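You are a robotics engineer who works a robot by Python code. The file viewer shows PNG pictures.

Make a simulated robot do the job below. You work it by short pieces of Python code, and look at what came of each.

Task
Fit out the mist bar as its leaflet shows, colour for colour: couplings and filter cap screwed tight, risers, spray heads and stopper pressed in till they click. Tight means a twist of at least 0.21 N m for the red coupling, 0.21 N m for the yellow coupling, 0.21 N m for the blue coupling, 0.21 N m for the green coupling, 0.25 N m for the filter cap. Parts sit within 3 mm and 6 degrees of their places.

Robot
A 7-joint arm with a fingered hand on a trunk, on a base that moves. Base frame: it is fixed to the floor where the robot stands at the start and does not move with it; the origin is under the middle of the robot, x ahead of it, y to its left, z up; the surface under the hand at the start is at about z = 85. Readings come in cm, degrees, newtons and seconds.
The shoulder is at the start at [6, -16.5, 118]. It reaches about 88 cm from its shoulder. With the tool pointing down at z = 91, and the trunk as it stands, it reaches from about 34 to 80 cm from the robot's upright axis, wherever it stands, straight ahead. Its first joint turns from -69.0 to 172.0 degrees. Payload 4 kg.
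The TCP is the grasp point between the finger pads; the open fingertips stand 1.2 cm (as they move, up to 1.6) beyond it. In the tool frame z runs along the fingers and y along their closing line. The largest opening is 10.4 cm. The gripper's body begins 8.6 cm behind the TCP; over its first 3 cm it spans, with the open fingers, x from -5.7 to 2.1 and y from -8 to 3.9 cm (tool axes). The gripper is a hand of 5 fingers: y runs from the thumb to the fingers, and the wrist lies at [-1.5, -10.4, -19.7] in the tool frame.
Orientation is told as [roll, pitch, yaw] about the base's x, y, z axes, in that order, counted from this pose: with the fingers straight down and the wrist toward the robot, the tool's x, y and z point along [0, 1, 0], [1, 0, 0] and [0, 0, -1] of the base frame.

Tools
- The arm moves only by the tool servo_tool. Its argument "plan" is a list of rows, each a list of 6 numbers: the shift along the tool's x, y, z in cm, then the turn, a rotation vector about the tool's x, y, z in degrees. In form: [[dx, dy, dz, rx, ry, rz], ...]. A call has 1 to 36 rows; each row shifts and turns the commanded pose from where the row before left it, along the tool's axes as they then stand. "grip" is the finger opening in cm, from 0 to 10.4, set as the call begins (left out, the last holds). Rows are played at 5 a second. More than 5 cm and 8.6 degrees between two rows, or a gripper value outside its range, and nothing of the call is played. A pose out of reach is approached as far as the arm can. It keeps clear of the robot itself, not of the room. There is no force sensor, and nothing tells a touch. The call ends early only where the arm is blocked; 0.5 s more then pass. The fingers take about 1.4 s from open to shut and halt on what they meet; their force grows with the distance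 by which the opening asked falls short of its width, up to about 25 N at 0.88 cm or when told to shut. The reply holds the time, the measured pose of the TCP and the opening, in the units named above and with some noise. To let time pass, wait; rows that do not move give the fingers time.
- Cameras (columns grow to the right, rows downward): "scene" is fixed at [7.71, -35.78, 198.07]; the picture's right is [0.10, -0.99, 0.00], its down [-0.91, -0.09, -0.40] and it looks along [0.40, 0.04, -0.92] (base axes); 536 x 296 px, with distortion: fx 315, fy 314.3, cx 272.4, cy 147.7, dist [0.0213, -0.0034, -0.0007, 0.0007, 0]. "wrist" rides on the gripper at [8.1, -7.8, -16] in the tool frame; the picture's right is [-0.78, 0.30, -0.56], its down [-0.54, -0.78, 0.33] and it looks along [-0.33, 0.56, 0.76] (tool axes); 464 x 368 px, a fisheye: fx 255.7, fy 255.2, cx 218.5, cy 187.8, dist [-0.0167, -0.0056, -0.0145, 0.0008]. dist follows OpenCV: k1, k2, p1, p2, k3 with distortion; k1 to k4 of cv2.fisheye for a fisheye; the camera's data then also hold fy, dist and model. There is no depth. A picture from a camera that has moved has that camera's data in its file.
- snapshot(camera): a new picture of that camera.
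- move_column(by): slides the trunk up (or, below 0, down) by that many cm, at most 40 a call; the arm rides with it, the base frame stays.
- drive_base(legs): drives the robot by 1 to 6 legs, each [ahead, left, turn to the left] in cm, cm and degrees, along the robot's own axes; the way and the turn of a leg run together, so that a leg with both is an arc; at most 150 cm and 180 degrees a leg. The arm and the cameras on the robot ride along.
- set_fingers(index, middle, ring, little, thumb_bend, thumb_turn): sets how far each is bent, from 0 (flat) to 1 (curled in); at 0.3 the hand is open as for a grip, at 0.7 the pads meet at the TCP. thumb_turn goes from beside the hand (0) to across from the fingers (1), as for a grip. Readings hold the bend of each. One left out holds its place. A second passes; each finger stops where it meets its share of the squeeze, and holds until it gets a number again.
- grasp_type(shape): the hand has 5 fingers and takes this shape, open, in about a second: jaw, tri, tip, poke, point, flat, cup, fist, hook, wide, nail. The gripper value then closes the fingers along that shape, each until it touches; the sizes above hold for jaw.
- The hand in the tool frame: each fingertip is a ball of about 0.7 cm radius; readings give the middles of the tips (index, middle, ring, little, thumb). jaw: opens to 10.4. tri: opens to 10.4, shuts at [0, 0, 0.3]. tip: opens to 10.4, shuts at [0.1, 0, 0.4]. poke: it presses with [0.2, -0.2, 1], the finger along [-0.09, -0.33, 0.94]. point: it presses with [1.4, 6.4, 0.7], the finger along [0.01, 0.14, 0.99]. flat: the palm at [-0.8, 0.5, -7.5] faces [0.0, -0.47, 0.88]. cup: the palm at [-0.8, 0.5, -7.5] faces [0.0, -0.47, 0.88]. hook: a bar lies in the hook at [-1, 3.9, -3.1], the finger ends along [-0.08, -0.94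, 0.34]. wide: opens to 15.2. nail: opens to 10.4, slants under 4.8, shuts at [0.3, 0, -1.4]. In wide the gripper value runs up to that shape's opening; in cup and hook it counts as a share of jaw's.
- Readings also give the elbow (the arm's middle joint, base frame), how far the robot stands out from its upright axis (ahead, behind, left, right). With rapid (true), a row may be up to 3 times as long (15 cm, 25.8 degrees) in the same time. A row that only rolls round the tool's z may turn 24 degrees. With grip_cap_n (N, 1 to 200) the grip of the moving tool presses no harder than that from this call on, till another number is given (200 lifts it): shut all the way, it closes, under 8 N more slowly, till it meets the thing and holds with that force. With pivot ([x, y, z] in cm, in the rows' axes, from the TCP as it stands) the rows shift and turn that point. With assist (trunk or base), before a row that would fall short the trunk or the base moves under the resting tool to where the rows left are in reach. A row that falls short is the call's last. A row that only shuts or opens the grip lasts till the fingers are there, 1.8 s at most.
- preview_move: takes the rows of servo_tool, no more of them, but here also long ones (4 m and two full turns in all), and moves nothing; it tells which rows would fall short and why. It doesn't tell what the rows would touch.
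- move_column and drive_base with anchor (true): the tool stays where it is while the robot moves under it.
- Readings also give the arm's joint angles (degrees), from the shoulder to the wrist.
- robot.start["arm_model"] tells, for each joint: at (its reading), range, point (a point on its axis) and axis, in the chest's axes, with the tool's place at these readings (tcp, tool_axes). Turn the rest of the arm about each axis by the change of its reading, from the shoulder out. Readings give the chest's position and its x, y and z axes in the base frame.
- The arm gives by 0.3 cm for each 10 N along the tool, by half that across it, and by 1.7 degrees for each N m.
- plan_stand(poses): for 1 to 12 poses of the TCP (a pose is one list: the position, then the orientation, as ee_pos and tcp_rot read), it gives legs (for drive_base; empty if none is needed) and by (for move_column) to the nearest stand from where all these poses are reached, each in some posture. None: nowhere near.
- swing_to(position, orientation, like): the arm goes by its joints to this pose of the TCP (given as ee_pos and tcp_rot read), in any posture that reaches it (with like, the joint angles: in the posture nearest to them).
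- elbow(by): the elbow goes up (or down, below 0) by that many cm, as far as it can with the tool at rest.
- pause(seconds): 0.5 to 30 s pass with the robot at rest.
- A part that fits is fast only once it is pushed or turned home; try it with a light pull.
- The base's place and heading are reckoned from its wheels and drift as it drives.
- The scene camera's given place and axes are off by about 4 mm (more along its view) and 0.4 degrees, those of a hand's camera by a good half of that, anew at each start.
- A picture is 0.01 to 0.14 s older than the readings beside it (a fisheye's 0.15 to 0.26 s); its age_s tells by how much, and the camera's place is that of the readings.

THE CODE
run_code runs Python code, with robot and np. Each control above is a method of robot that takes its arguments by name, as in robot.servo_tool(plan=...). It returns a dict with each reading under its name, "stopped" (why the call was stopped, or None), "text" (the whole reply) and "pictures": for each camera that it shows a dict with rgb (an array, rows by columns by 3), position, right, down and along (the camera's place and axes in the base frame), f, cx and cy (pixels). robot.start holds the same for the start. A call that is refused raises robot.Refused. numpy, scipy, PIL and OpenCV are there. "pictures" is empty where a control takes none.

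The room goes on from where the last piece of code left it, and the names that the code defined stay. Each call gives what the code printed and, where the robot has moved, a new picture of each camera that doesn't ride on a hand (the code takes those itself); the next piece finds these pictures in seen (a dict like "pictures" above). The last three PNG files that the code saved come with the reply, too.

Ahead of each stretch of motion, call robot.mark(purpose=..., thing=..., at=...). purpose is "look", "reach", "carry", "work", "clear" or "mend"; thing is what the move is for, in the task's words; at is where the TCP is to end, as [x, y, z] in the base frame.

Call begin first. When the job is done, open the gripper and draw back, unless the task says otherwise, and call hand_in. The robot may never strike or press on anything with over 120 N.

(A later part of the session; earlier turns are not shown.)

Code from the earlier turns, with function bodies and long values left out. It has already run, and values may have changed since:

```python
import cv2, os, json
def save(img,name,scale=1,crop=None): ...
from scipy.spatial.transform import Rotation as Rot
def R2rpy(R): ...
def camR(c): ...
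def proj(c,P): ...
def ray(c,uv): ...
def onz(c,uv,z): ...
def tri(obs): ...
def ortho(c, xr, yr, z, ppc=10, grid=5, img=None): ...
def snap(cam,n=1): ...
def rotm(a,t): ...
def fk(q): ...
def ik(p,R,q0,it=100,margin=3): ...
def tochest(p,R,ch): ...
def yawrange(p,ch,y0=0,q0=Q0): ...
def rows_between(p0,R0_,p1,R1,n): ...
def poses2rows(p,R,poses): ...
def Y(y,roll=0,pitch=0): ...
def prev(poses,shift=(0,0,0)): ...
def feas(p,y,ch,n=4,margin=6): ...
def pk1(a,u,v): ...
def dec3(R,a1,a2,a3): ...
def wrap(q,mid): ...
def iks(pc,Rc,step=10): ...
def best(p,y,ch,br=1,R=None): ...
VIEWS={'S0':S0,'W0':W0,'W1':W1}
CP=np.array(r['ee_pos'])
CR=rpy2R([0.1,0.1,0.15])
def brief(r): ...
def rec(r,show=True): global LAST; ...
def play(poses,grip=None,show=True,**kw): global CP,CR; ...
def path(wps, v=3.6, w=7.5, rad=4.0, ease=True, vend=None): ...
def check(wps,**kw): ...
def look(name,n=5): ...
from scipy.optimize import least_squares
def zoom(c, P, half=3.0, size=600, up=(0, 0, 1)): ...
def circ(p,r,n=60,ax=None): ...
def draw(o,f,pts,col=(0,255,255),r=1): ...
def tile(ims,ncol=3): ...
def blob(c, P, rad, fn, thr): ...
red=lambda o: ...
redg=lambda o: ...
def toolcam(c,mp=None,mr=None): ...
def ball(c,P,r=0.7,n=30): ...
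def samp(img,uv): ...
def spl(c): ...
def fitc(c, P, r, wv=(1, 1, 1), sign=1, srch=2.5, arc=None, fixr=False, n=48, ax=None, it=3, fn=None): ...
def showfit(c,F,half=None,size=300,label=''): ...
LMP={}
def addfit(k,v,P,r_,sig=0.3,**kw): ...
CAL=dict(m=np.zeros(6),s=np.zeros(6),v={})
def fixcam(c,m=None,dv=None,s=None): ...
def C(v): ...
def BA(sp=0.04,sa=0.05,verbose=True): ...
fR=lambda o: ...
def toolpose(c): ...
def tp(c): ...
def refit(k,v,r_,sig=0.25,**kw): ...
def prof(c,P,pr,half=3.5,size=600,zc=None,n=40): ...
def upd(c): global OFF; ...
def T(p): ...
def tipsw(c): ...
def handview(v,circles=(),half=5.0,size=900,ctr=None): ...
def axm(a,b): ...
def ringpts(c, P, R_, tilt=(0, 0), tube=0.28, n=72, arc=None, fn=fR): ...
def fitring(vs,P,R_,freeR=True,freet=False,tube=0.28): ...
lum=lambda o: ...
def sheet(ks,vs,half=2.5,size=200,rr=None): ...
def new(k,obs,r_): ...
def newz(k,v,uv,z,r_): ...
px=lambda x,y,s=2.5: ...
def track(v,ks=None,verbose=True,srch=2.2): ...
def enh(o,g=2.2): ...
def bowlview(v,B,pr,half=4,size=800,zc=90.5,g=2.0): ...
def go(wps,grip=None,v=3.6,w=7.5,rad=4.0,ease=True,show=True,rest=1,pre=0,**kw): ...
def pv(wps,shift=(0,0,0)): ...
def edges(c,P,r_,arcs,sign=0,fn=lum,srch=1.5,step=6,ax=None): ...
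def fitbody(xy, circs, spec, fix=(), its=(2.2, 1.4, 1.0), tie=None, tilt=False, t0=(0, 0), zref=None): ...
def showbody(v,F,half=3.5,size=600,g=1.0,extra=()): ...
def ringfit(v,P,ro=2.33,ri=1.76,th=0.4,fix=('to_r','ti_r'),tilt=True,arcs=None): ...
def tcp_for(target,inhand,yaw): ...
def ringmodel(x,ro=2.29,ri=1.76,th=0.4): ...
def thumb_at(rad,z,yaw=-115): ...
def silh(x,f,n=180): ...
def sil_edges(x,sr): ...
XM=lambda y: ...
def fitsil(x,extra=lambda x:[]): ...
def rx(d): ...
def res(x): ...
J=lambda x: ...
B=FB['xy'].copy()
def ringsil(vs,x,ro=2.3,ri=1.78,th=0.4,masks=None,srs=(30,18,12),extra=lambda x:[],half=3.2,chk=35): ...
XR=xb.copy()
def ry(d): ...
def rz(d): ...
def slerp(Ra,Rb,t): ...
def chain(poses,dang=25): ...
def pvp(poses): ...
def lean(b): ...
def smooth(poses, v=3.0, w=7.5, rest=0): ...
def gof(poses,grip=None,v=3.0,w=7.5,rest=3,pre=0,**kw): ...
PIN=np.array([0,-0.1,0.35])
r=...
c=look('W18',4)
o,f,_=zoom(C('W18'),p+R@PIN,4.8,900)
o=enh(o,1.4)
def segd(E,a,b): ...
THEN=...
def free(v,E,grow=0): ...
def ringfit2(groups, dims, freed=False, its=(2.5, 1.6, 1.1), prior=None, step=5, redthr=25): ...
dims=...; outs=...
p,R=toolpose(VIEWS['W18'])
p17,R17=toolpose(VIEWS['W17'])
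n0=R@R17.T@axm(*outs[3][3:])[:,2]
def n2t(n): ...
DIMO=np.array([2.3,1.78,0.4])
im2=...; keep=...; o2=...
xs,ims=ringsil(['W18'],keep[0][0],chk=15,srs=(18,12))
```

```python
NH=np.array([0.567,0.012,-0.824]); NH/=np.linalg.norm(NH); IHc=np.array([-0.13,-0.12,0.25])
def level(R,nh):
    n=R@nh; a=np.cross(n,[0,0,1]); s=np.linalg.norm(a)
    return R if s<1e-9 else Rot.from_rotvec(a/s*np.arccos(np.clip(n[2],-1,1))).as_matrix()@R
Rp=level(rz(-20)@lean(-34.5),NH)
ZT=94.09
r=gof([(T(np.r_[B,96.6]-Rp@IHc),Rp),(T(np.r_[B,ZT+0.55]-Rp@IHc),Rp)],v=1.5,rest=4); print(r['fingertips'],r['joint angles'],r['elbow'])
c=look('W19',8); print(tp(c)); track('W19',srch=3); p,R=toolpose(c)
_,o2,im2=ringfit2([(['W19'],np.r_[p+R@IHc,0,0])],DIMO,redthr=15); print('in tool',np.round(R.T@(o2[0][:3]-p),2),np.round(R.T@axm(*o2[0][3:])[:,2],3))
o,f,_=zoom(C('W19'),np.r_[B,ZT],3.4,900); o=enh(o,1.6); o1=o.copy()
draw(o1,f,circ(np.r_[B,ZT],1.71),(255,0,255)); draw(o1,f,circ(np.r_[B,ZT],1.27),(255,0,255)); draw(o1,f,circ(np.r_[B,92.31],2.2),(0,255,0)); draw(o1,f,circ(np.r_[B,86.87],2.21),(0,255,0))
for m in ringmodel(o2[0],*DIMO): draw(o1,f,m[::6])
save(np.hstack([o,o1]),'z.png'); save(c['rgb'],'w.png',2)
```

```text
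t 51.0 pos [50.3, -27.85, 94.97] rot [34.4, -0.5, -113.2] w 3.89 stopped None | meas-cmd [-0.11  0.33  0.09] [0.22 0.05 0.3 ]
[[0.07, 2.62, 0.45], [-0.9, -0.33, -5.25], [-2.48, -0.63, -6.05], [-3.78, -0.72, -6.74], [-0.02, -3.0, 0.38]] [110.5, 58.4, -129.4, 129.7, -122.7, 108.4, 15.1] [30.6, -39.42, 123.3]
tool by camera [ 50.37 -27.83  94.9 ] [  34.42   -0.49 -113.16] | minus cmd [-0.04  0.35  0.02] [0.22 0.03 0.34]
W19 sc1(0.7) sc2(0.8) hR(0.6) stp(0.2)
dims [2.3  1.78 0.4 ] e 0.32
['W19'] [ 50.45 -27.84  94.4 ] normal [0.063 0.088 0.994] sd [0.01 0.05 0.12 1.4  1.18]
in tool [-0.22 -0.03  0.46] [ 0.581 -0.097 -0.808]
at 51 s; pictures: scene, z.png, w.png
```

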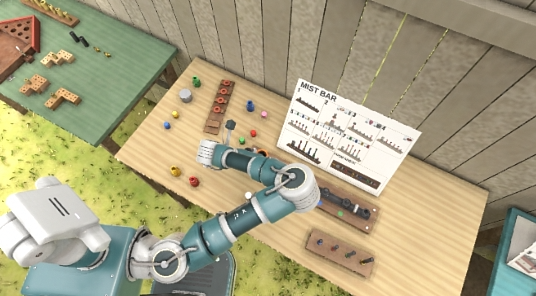

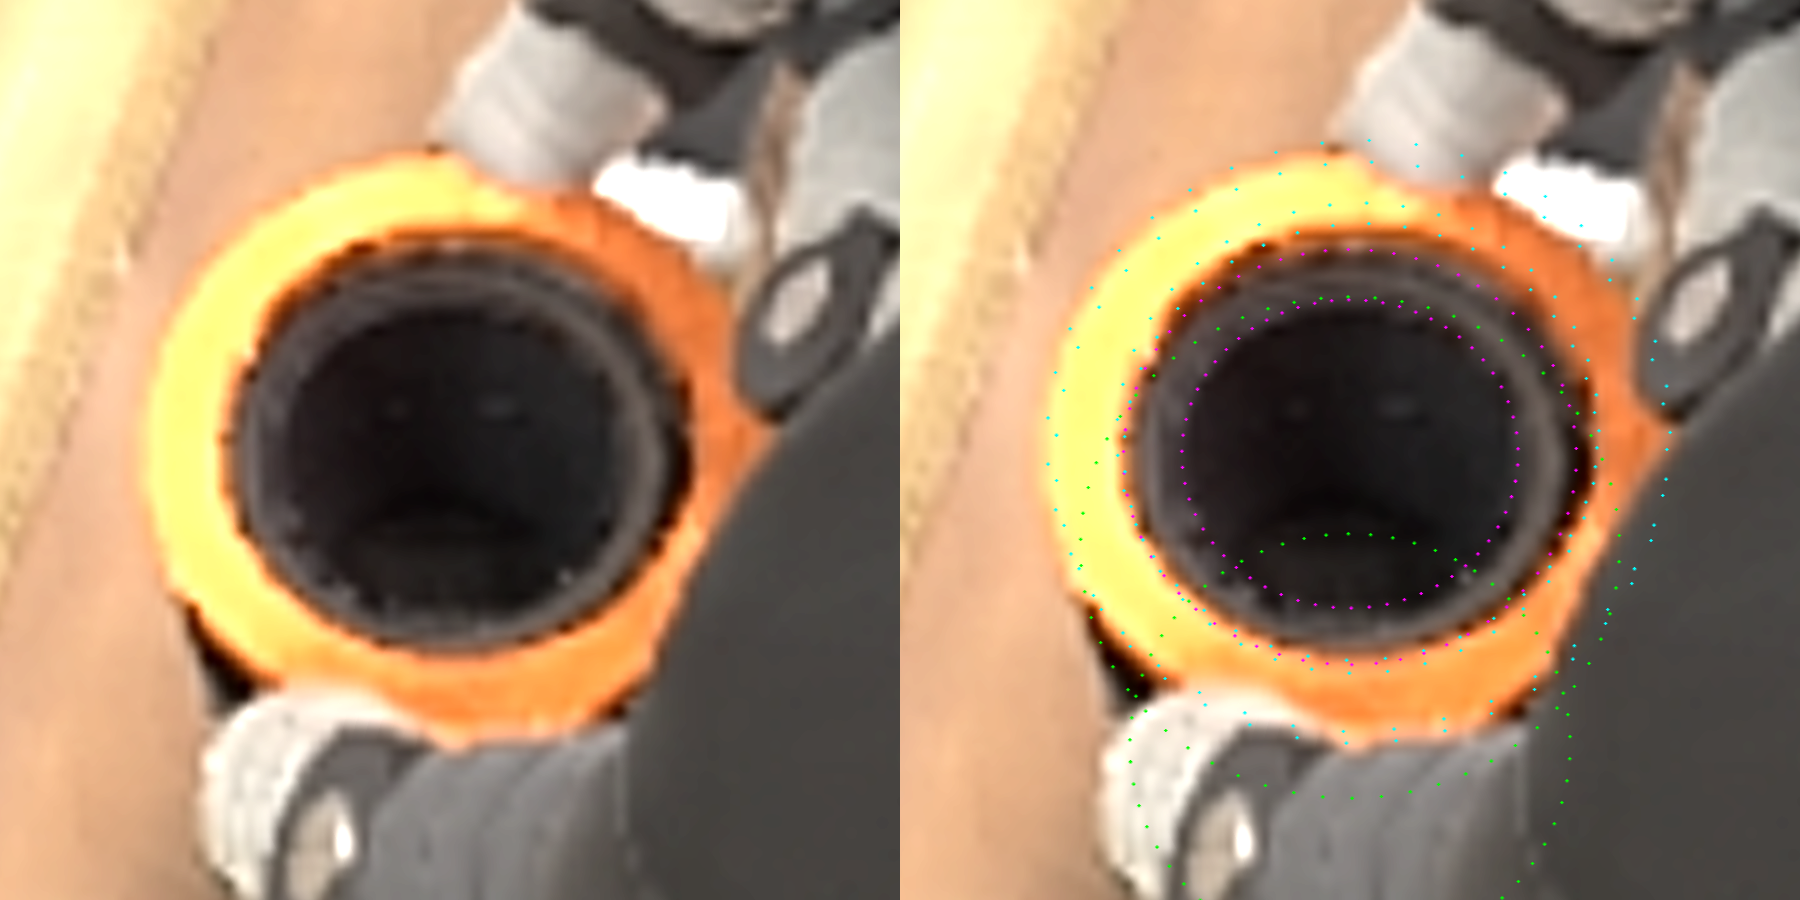

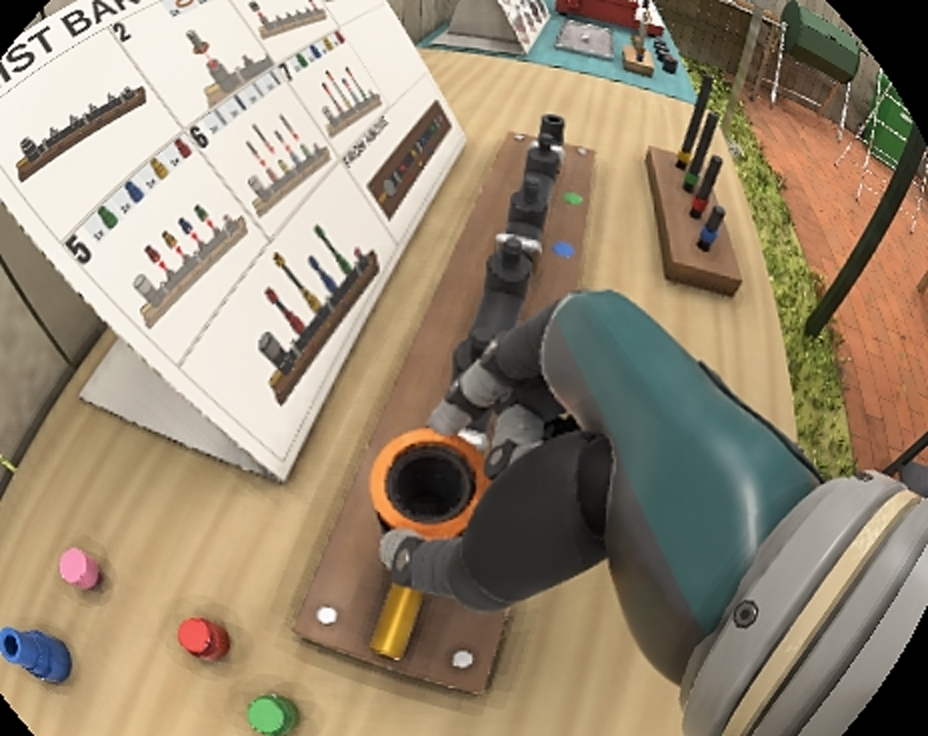

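```python
p0=CP+[0.055,-0.05,0]
r=play([(p0,CR),(p0-[0,0,0.2],CR),(p0-[0,0,0.4],CR),(p0-[0,0,0.6],CR)]+[(p0-[0,0,0.6],CR)]*3); print(r['fingertips'])
c=look('W20',8); print(tp(c)); p,R=toolpose(c)
def tz(v,ctr=(0,0,0.3),half=3.4,size=900,g=1.6,up=(0,0,-1)):
    o,f,_=zoom(fixcam(toolcam(VIEWS[v])),np.array(ctr,float),half,size,up=up); return enh(o,g),f
_,o2,im2=ringfit2([(['W20'],np.r_[p+R@IHc,0,0])],DIMO,redthr=15); print('in tool',np.round(R.T@(o2[0][:3]-p),2),np.round(R.T@axm(*o2[0][3:])[:,2],3))
save(np.hstack([tz('W19',up=NH)[0],tz('W20',up=NH)[0]]),'z.png')
```

```text
t 52.5 pos [50.45, -27.97, 94.37] rot [34.4, -0.5, -113.2] w 3.89 stopped None | meas-cmd [-0.02  0.26  0.09] [0.22 0.05 0.3 ]
[[0.07, 2.62, 0.45], [-0.9, -0.33, -5.25], [-2.48, -0.63, -6.05], [-3.78, -0.72, -6.74], [-0.02, -3.0, 0.38]]
tool by camera [ 50.52 -28.04  94.32] [  34.35   -0.5  -113.16] | minus cmd [0.05 0.19 0.04] [0.24 0.09 0.34]
dims [2.3  1.78 0.4 ] e 0.31
['W20'] [ 50.62 -28.04  93.89] normal [0.022 0.09  0.996] sd [0.01 0.05 0.11 1.24 1.16]
in tool [-0.17 -0.05  0.4 ] [ 0.55  -0.082 -0.831]
at 53 s; pictures: scene, z.png
```

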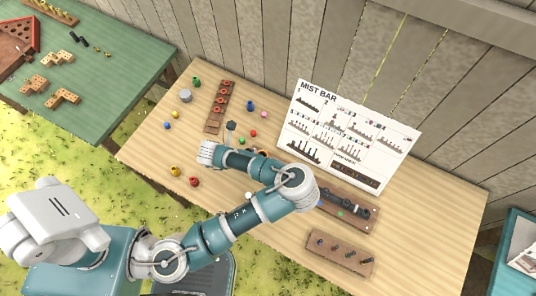

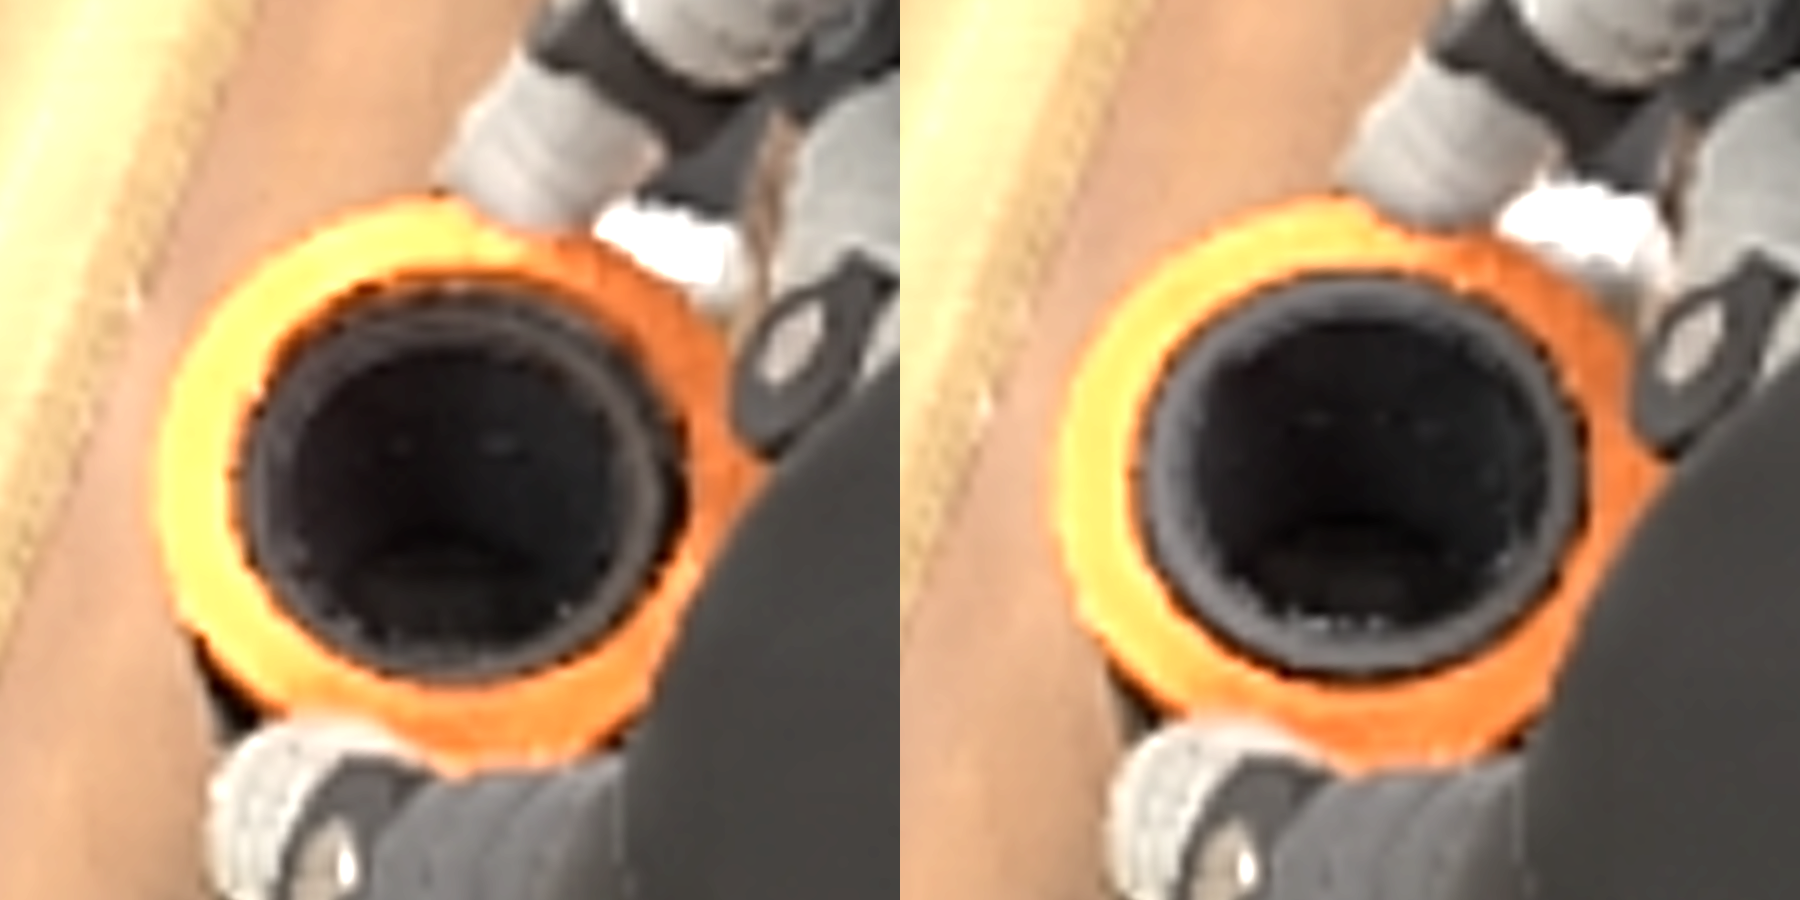

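```python
r=gof([(CP-[0,0,1.05],CR)],v=0.4,rest=1)
robot.mark(purpose='clear',thing='orange seal ring',at=[50.5,-27.9,97])
r=play([(CP,CR)]*4,grip=5.8)
c=look('W21',5); print(tp(c))
o,f,_=zoom(C('W21'),np.r_[B,93],3.8,900); o=enh(o,1.6); o1=o.copy()
for m in ringmodel(np.r_[B,92.51,0,0],*DIMO)[:3]: draw(o1,f,m[::6])
save(np.hstack([o,o1]),'z.png')
```

```text
t 53.6 pos [50.33, -28.09, 93.39] rot [34.4, -0.5, -113.2] w 3.89 stopped None | meas-cmd [-0.14  0.14  0.16] [0.22 0.05 0.3 ]
t 55.4 pos [50.32, -28.08, 93.39] rot [34.4, -0.5, -113.2] w 6.09 stopped None | meas-cmd [-0.15  0.15  0.16] [0.22 0.05 0.3 ]
tool by camera [ 50.47 -28.02  93.4 ] [  34.44   -0.59 -113.14] | minus cmd [0.   0.21 0.16] [0.12 0.05 0.36]
at 55 s; pictures: scene, z.png
```

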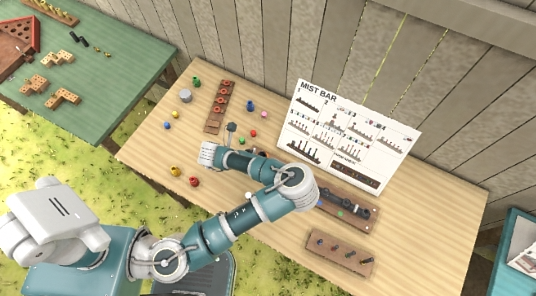

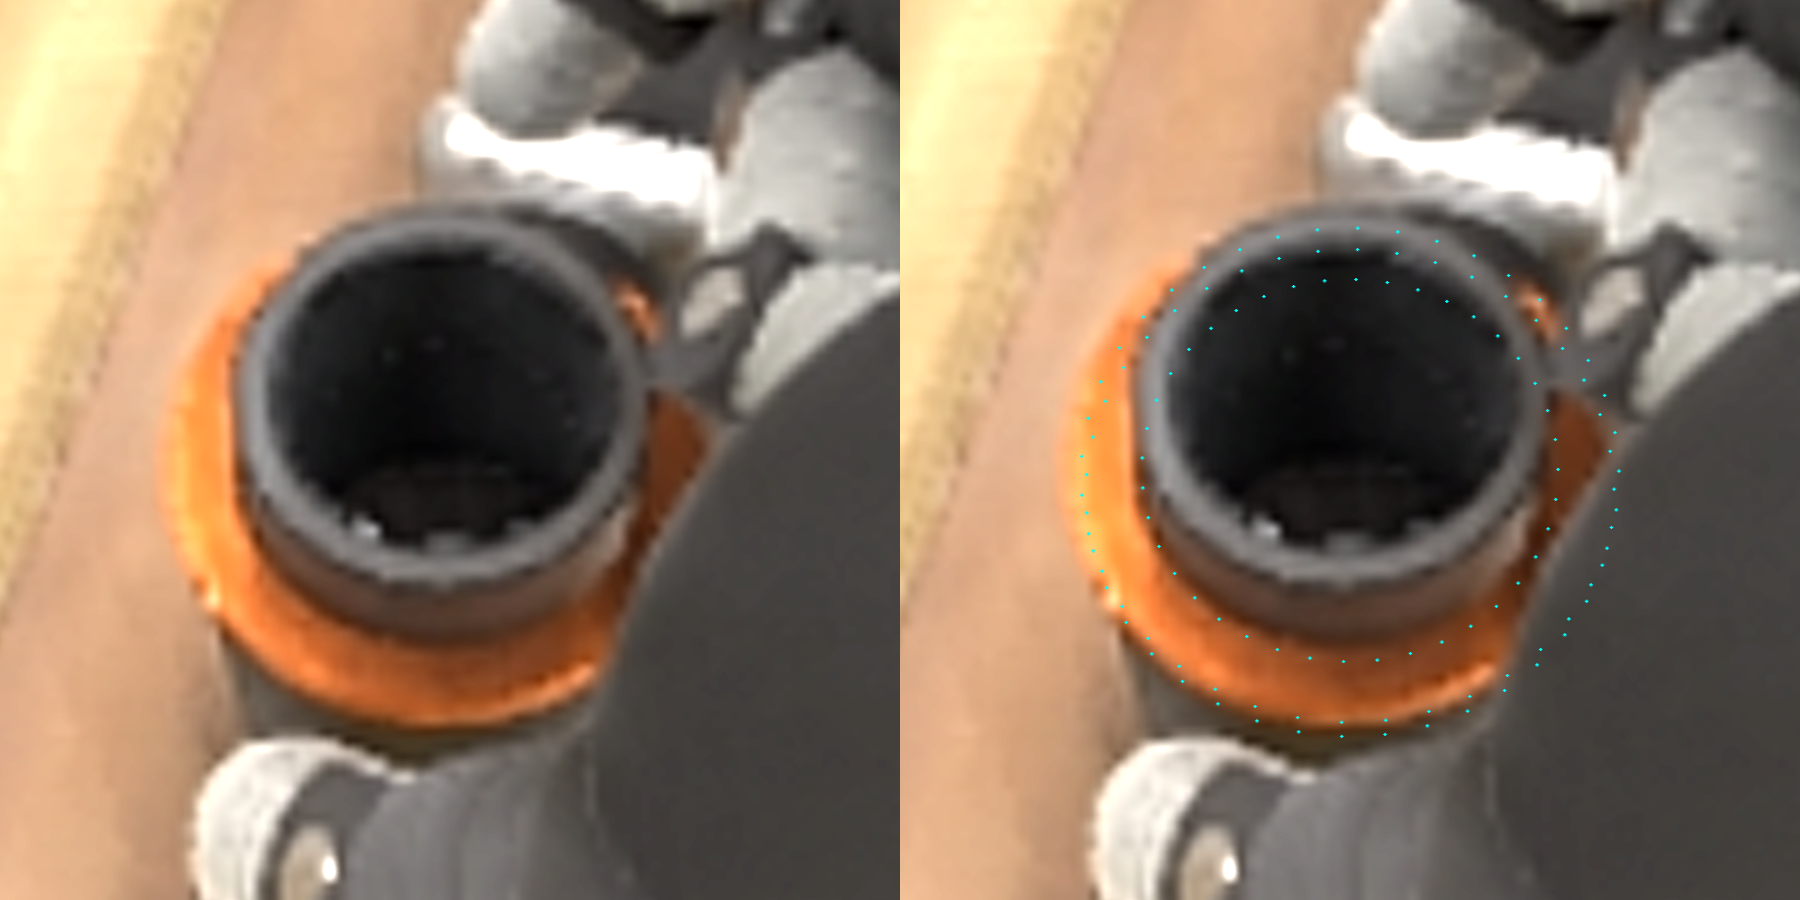

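```python
track('W21',srch=3); track('W20',srch=3); BA(sp=0.09,sa=0.07)
S=LMP['str']
save(tile([zoom(C(v),[S[0],S[1],88],4,450)[0] for v in ['W8','W9','W15','W16','W18','W7','S0','W17']],4),'z.png')
```

```text
W21 sc1(1.2) sc2(0.7) hR(1.2) stp(1.0)
W20 sc1(1.8) sc2(1.6) hR(2.0) stp(1.5)
mount [-0.065 -0.147  0.197 -0.078  0.076  0.033] sd [0.056 0.056 0.076 0.108 0.112 0.109]
scene [ 0.15 -0.13  0.12 -0.14 -0.12  0.09]
chi 0.44080045948730134
   cBh [ 74.66 -19.96  89.64] sd [0.14 0.09 0.12] n 2
   cGh [84.32  4.33 89.64] sd [0.12 0.09 0.12] n 8
   cap [77.    7.3  88.54] sd [0.1  0.08 0.11] n 8
    dR [ 43.71 -35.3   86.74] sd [0.07 0.07 0.1 ] n 7
    dY [ 40.59 -42.65  86.74] sd [0.16 0.16 0.1 ] n 1
    hB [62.73 12.04 87.59] sd [0.09 0.08 0.09] n 5
    hG [ 59.09 -18.75  87.57] sd [0.04 0.05 0.08] n 9
    hR [ 62.84 -22.78  87.61] sd [0.05 0.05 0.09] n 14
    hY [67.91  9.72 87.6 ] sd [0.08 0.08 0.09] n 8
     o [65.53 -5.92 86.7 ] sd [0.09 0.11 0.25] n 3
   sc1 [ 55.88 -24.13  86.86] sd [0.04 0.05 0.09] n 14
   sc2 [ 49.43 -21.4   86.87] sd [0.04 0.04 0.09] n 11
   stp [ 71.41 -26.06  87.65] sd [0.12 0.08 0.15] n 7
   str [ 36.37 -24.64  90.74] sd [0.12 0.06 0.12] n 6
    w1 [72.   -6.58 86.73] sd [0.07 0.07 0.1 ] n 5
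    w2 [76.45 -7.29 86.73] sd [0.07 0.07 0.1 ] n 8
    w3 [80.92 -7.87 86.73] sd [0.08 0.08 0.1 ] n 7
    w4 [85.38 -8.43 86.73] sd [0.1  0.09 0.1 ] n 7
bad []
at 55 s; pictures: z.png
```

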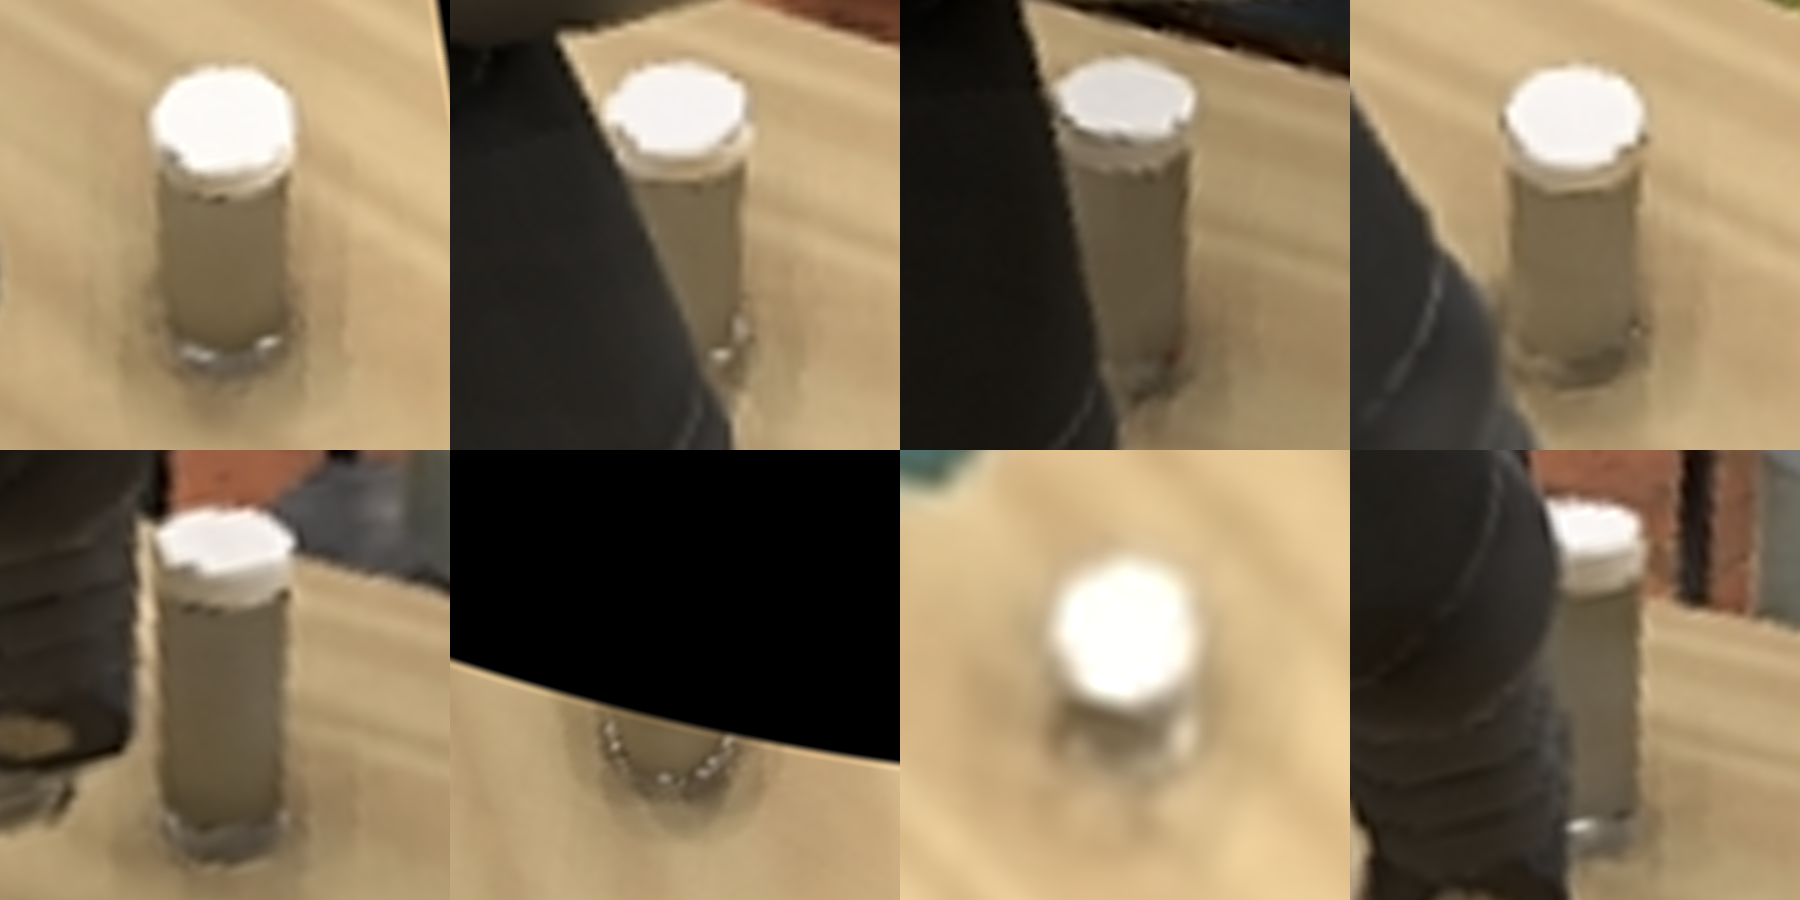

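```python
robot.mark(purpose='reach',thing='filter strainer',at=[36.4,-24.6,90.4])
OFF=np.array([0.0,0.24,0.06]); YS=-122
r=gof([(CP+[0,0,3.2],CR),(T((46,-27,98.2)),slerp(CR,Y(YS),0.35)),(T((38,-25,97)),Y(YS)),(T((S[0],S[1],94.5)),Y(YS))],rest=0); print(r['joint angles'],r['elbow'])
r=rec(robot.grasp_type(shape='tri'))
c=look('W22',5); print(tp(c)); track('W22',srch=3); save(c['rgb'],'w.png',2)
fB=lambda o:o[...,2]
FS=fitbody(S,{'top':[90.74,1.17],'rim':[90.1,1.17],'bot':[85,1.17]},[('W22','top',[(100,260)],1,fB),('W22','top',[(-70,70)],1),('W22','rim',[(-70,70)],1),('W8','top',[(100,260)],1,fB),('W8','rim',[(-70,70)],1),('W8','bot',[(-70,70)],-1),('W18','top',[(100,260)],1,fB),('W18','rim',[(-70,70)],1),('W18','bot',[(-70,70)],-1),('W22','bot',[(-70,70)],-1)],its=(2.2,1.5,1.1))
save(tile([showbody(v,FS,4) for v in('W22','W8','W18')],3),'z.png')
```

```text
t 57.6 pos [36.37, -24.6, 94.58] rot [-0.1, 0.1, -121.9] w 6.09 stopped None | meas-cmd [0.   0.28 0.14] [0.14 0.03 0.1 ]
[111.6, 67.5, -122.3, 135.6, -87.8, 112.4, 8.5] [25.92, -42.09, 122.32]
t 58.5 pos [36.4, -24.6, 94.6] rot [-0.1, 0.1, -121.9] w 9.94 stopped None | meas-cmd [0.03 0.28 0.16] [0.14 0.03 0.1 ]
tool by camera [ 36.4  -24.57  94.65] [-4.0000e-02  1.3000e-01 -1.2182e+02] | minus cmd [0.04 0.31 0.21] [ 0.14 -0.04  0.18]
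W22 sc2(0.8)
xy [ 36.297 -24.657] sd [0.028 0.014] {'top': (90.72, 1.14), 'rim': (90.02, 1.21), 'bot': (84.58, 1.09)} tilt [-0. -0.] e 0.37
at 59 s; pictures: scene, w.png, z.png
```

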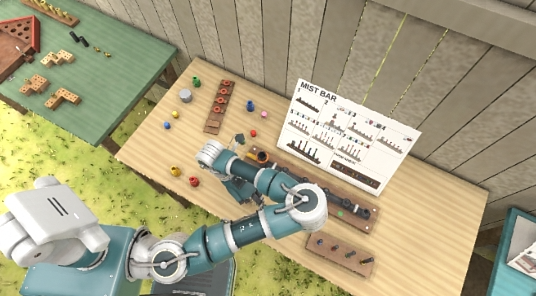

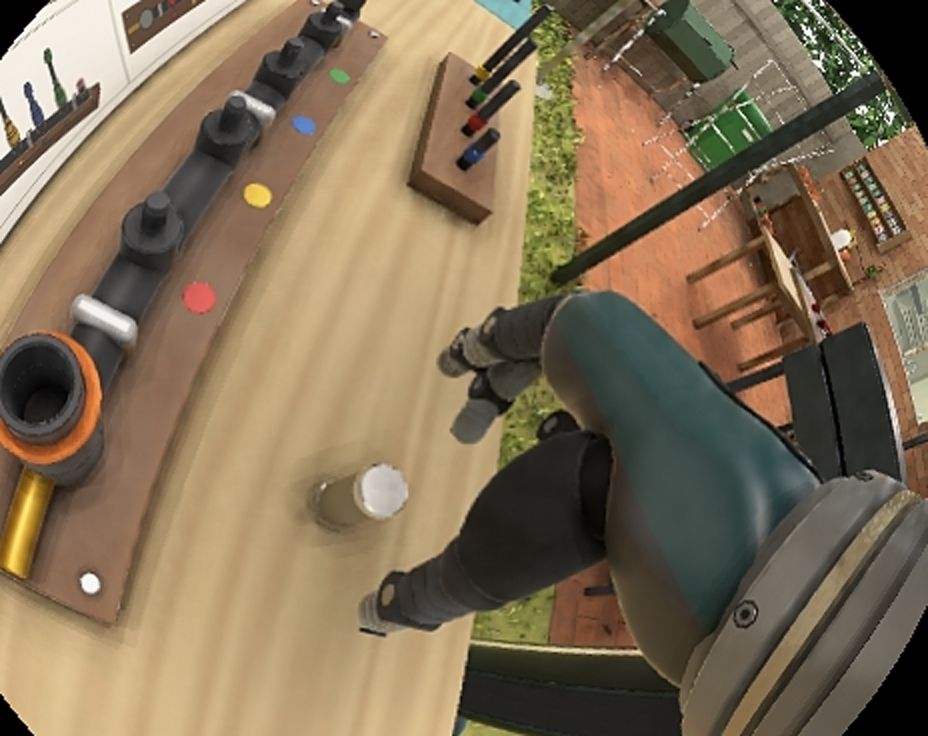

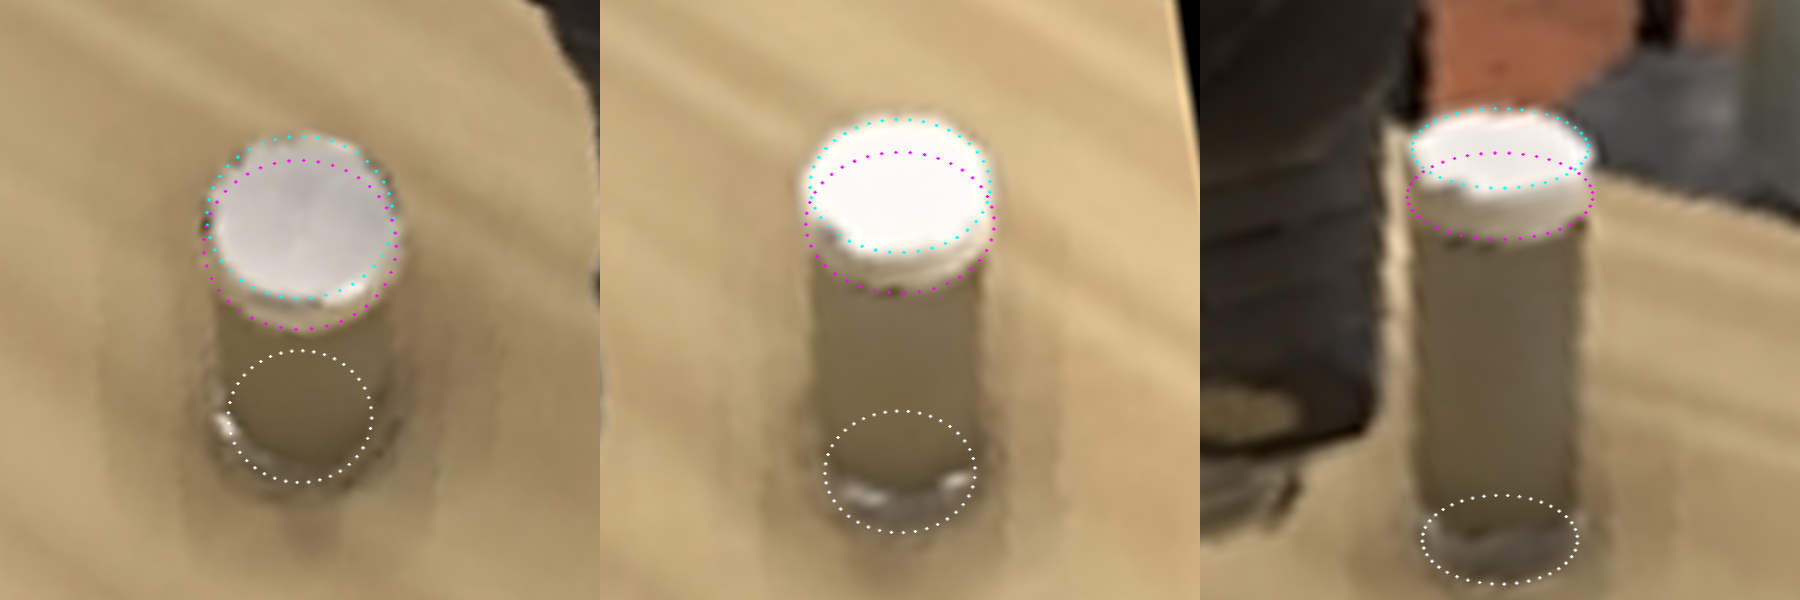

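```python
SXY=np.array([36.33,-24.65]); OFF=np.array([0.02,0.28,0.15])
r=gof([(T(tcp_for(np.r_[SXY,90.0],[0,0.05,0.38],YS)),Y(YS))],grip=4.0,v=1.8,rest=3); print(r['fingertips'])
c=look('W23',5); print(tp(c))
r=play([(CP,CR)],grip=0,grip_cap_n=6); print(r['fingertips'])
robot.mark(purpose='carry',thing='filter strainer into the bowl',at=[50.5,-27.9,95.4])
r=gof([(CP+[0,0,4],CR)],v=2,rest=3); print(r['fingertips'])
c=look('W24',5); print(tp(c))
save(np.hstack([tz('W23',(0,0,2),4.2,800,1.2)[0],tz('W24',(0,0,2),4.2,800,1.2)[0]]),'z.png')
```

```text
t 60.4 pos [36.34, -24.71, 90.44] rot [-0.1, 0.1, -121.9] w 3.93 stopped None | meas-cmd [0.   0.18 0.21] [0.14 0.03 0.1 ]
[[0.85, 2.74, 0.44], [-0.85, 2.69, 0.33], [-2.44, -0.68, -5.51], [-3.71, -0.83, -6.16], [-0.01, -2.81, 0.36]]
tool by camera [ 36.52 -24.72  90.42] [ 2.0000e-02 -1.0000e-02 -1.2177e+02] | minus cmd [0.18 0.16 0.19] [-0.02 -0.01  0.23]
t 62.1 pos [36.34, -24.71, 90.44] rot [-0.1, 0.1, -121.9] w 1.59 stopped None | meas-cmd [0.   0.18 0.21] [0.14 0.03 0.1 ]
[[0.87, 1.4, 0.39], [-0.78, 1.42, 0.44], [-2.49, -0.71, -5.98], [-3.51, -0.68, -6.53], [0.12, -1.78, 0.26]]
t 63.7 pos [36.43, -24.72, 94.36] rot [-0.1, 0.1, -121.9] w 1.63 stopped None | meas-cmd [0.09 0.17 0.13] [0.14 0.03 0.1 ]
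[[0.87, 1.4, 0.39], [-0.89, 1.36, 0.42], [-2.42, -0.56, -6.48], [-3.72, -0.66, -7.09], [0.12, -1.78, 0.26]]
tool by camera [ 36.42 -24.67  94.44] [-5.0000e-02  6.0000e-02 -1.2179e+02] | minus cmd [0.09 0.22 0.21] [0.08 0.01 0.21]
at 64 s; pictures: scene, z.png
```

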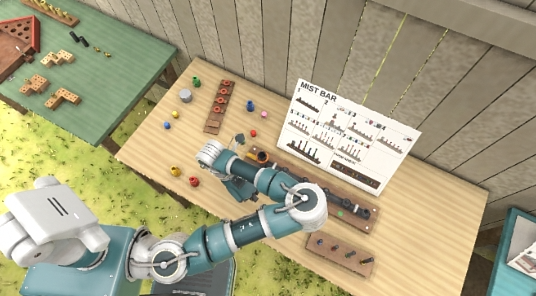

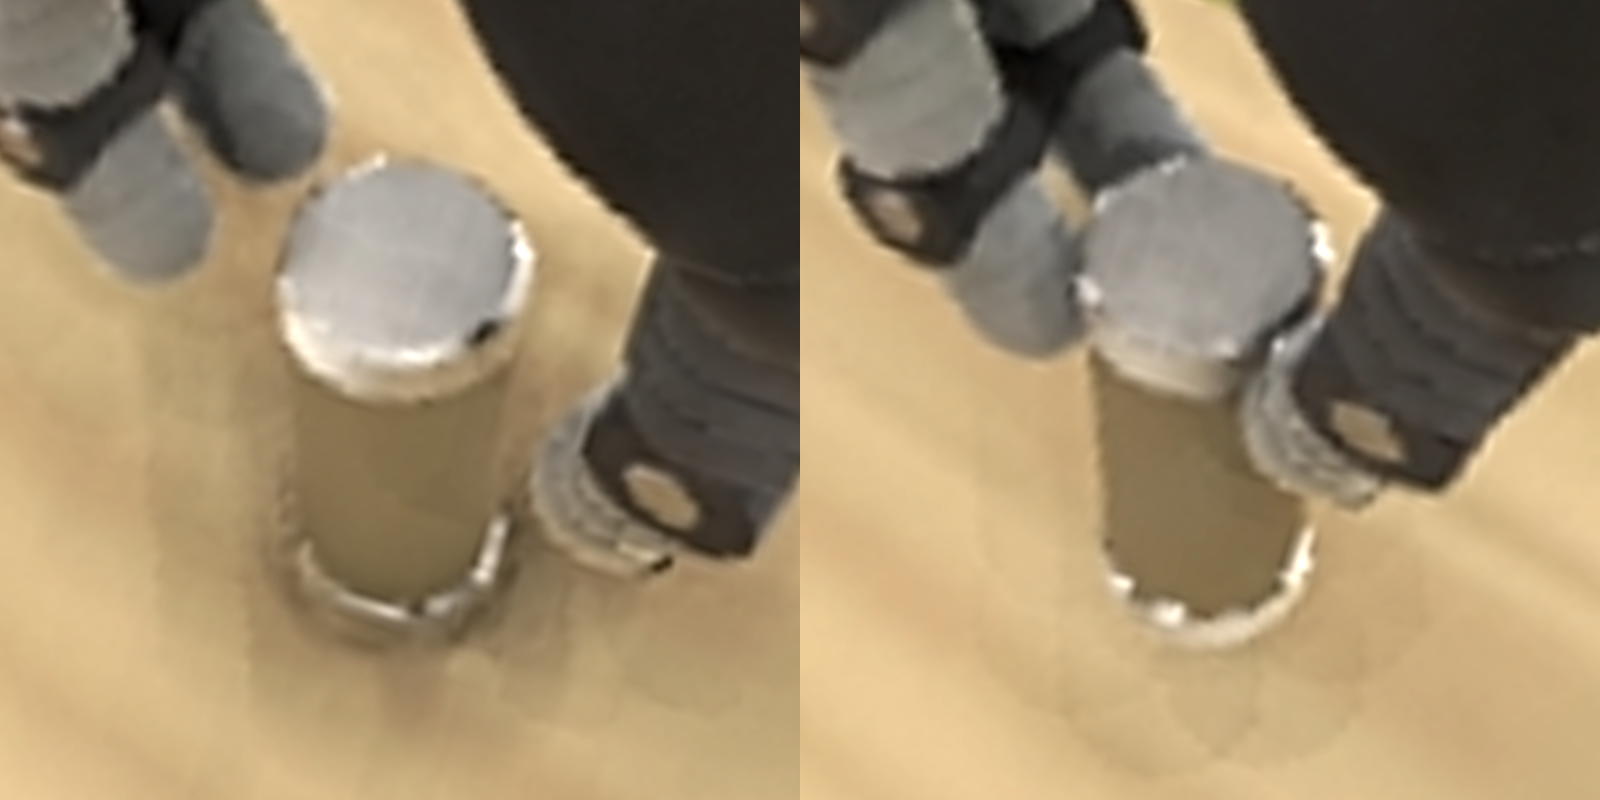

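```python
def TP(v):
    p,R=toolpose(VIEWS[v]); dv=CAL['v'].get(v)
    if dv is None: return p,R
    Q=Rot.from_rotvec(np.radians(dv[3:])).as_matrix(); cp=VIEWS[v]['position']
    return cp+dv[:3]+Q@(p-cp),Q@R
def fitrev(pose,par,feats,freep=(),freez=False,freet=False,its=(2.2,1.4,1.0),mask=True,quiet=False,prior=None,freexy=True):
    # pose: x,y,z,tilt a,b of the part's origin; par: heights and radii; feats: ('c',view,z,r,arcs,sign,fn) or ('s',view,(z0,z1),r,sides,sign,fn)
    names=list(par); x=np.r_[pose,[par[k] for k in names]].astype(float); x0=x.copy()
    fr=([0,1] if freexy else [])+([2] if freez else [])+([3,4] if freet else [])+[5+names.index(k) for k in freep]
    g=lambda y,k:y[5+names.index(k)] if isinstance(k,str) else k
    cams={f[1]:C(f[1]) for f in feats}
    for sr in its:
        D=[]; A=axm(*x[3:5])
        for f in feats:
            v=f[1]; c=cams[v]; fn=f[6] if len(f)>6 else lum
            if f[0]=='c': L=[(f[2],edges(c,x[:3]+A[:,2]*g(x,f[2]),g(x,f[3]),f[4],f[5],fn,sr,ax=A))]
            else:
                d=A.T@(c['position']-x[:3]); ph=np.degrees(np.arccos(min(1,g(x,f[3])/np.hypot(d[0],d[1])))); L=[]
                for z in np.arange(f[2][0],f[2][1]+1e-6,0.2):
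                    for s_ in f[4]: L.append((z,edges(c,x[:3]+A[:,2]*z,g(x,f[3]),[(s_*ph,s_*ph)],f[5],fn,sr,ax=A)))
            Us=[];Es=[];Ns=[];Zs=[]
            for z,(U,E,N) in L:
                if len(U)==0: continue
                ok=free(v,E) if mask else np.ones(len(E),bool); Us.append(U[ok]); Es.append(E[ok]); Ns.append(N[ok]); Zs.append(np.full(ok.sum(),0 if f[0]=='c' else z))
            if Us and sum(map(len,Us)): D.append((v,f[2] if f[0]=='c' else 0.0,f[3],np.vstack(Us),np.vstack(Es),np.vstack(Ns),np.concatenate(Zs)))
        def res(u):
            y=x.copy(); y[fr]=u; A=axm(*y[3:5]); out=[]
            for v,zk,rk,U,E,N,Z in D: out.append(((proj(cams[v],y[:3]+(g(y,zk)+Z)[:,None]*A[:,2]+g(y,rk)*U@A.T)-E)*N).sum(1))
            return np.r_[np.concatenate(out),(u-x0[fr])*0.05,prior(y) if prior else []]
        o=least_squares(res,x[fr],loss='soft_l1',f_scale=0.25); x[fr]=o.x
    sd=np.zeros(len(x)); sd[fr]=np.sqrt(np.diag(np.linalg.inv(o.jac.T@o.jac)))*0.5
    F=dict(pose=x[:5].copy(),par=dict(zip(names,x[5:])),sd=sd,D=D,feats=feats,e=1.5*np.median(np.abs(o.fun)),n=sum(len(d[3]) for d in D))
    if not quiet: print('pose',np.round(x[:3],3),np.round(x[3:5],1),'sd',np.round(sd[:5],2),{k:round(float(F['par'][k]),2) for k in freep},'e %.2f n %d'%(F['e'],F['n']))
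    return F
def showrev(v,F,half=3.5,size=600,g=1.2,circles=None,zc=None,extra=()):
    x=F['pose']; A=axm(*x[3:5]); G=lambda k:F['par'][k] if isinstance(k,str) else k
    cs=circles or sorted({(G(f[2]),G(f[3])) for f in F['feats'] if f[0]=='c'}); c=C(v)
    o,f,_=zoom(c,x[:3]+A[:,2]*(np.mean([G(z) for z,_ in cs]) if zc is None else zc),half,size); o=enh(o,g)
    for z,r_ in cs: draw(o,f,circ(x[:3]+A[:,2]*G(z),G(r_),30,A))
    for d in F['D']:
        if d[0]==v: draw(o,f,c['position']+ray(c,d[4])*20,(255,0,255))
    for P,r_ in extra: draw(o,f,circ(P,r_,40),(255,60,0))
    cv2.putText(o,v,(3,14),0,0.5,(255,255,255),1); return o
def intool(v,F,z=0):
    p,R=TP(v); A=axm(*F['pose'][3:5]); return R.T@(F['pose'][:3]+A[:,2]*z-p),R.T@A[:,2]
def fromtool(v,ih,nh):
    p,R=TP(v); n=R@np.array(nh,float); n/=np.linalg.norm(n)
    return np.r_[p+R@np.array(ih,float),n2t(n) if n[2]<1-1e-9 else [0,0]]
SPAR=dict(zt=5.72,rt=1.14,zr=5.02,rr=1.2,rm=1.15,zm=0.6)
def sfe(v): return [('c',v,'zt','rt',[(100,260)],0),('c',v,'zr','rr',[(-80,80)],1),('s',v,(1.0,4.4),'rm',(-1,1),-1),('c',v,'zm','rm',[(-70,70)],-1)]
F23=fitrev(np.r_[SXY,85,0,0],SPAR,sfe('W23'),freep=('rt','zr','rr','rm','zm')); print(intool('W23',F23))
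F24=fitrev(fromtool('W24',*intool('W23',F23)),F23['par'],sfe('W24'),freet=True,prior=None); print(intool('W24',F24),intool('W24',F24,5.0)[0],intool('W23',F23,5.0)[0])
save(np.hstack([showrev('W23',F23,4,800),showrev('W24',F24,4,800)]),'z.png')
```

```text
pose [ 36.293 -24.762  85.   ] [0. 0.] sd [0.06 0.02 0.   0.   0.  ] {'rt': 1.17, 'zr': 4.97, 'rr': 1.22, 'rm': 1.16, 'zm': 0.45} e 0.32 n 93
(array([-0.17553204,  0.15023928,  5.41853058]), array([ 4.13564735e-04,  2.45347639e-04, -9.99999884e-01]))
pose [ 36.433 -24.607  89.02 ] [ 0.9 -3. ] sd [0.03 0.02 0.   0.44 0.36] {} e 0.28 n 58
(array([-0.02169439, -0.05311334,  5.41862908]), array([-0.03758669,  0.04018137, -0.9984852 ])) [-0.20962783  0.14779352  0.42620307] [-0.17346422  0.15146601  0.41853116]
at 64 s; pictures: z.png
```

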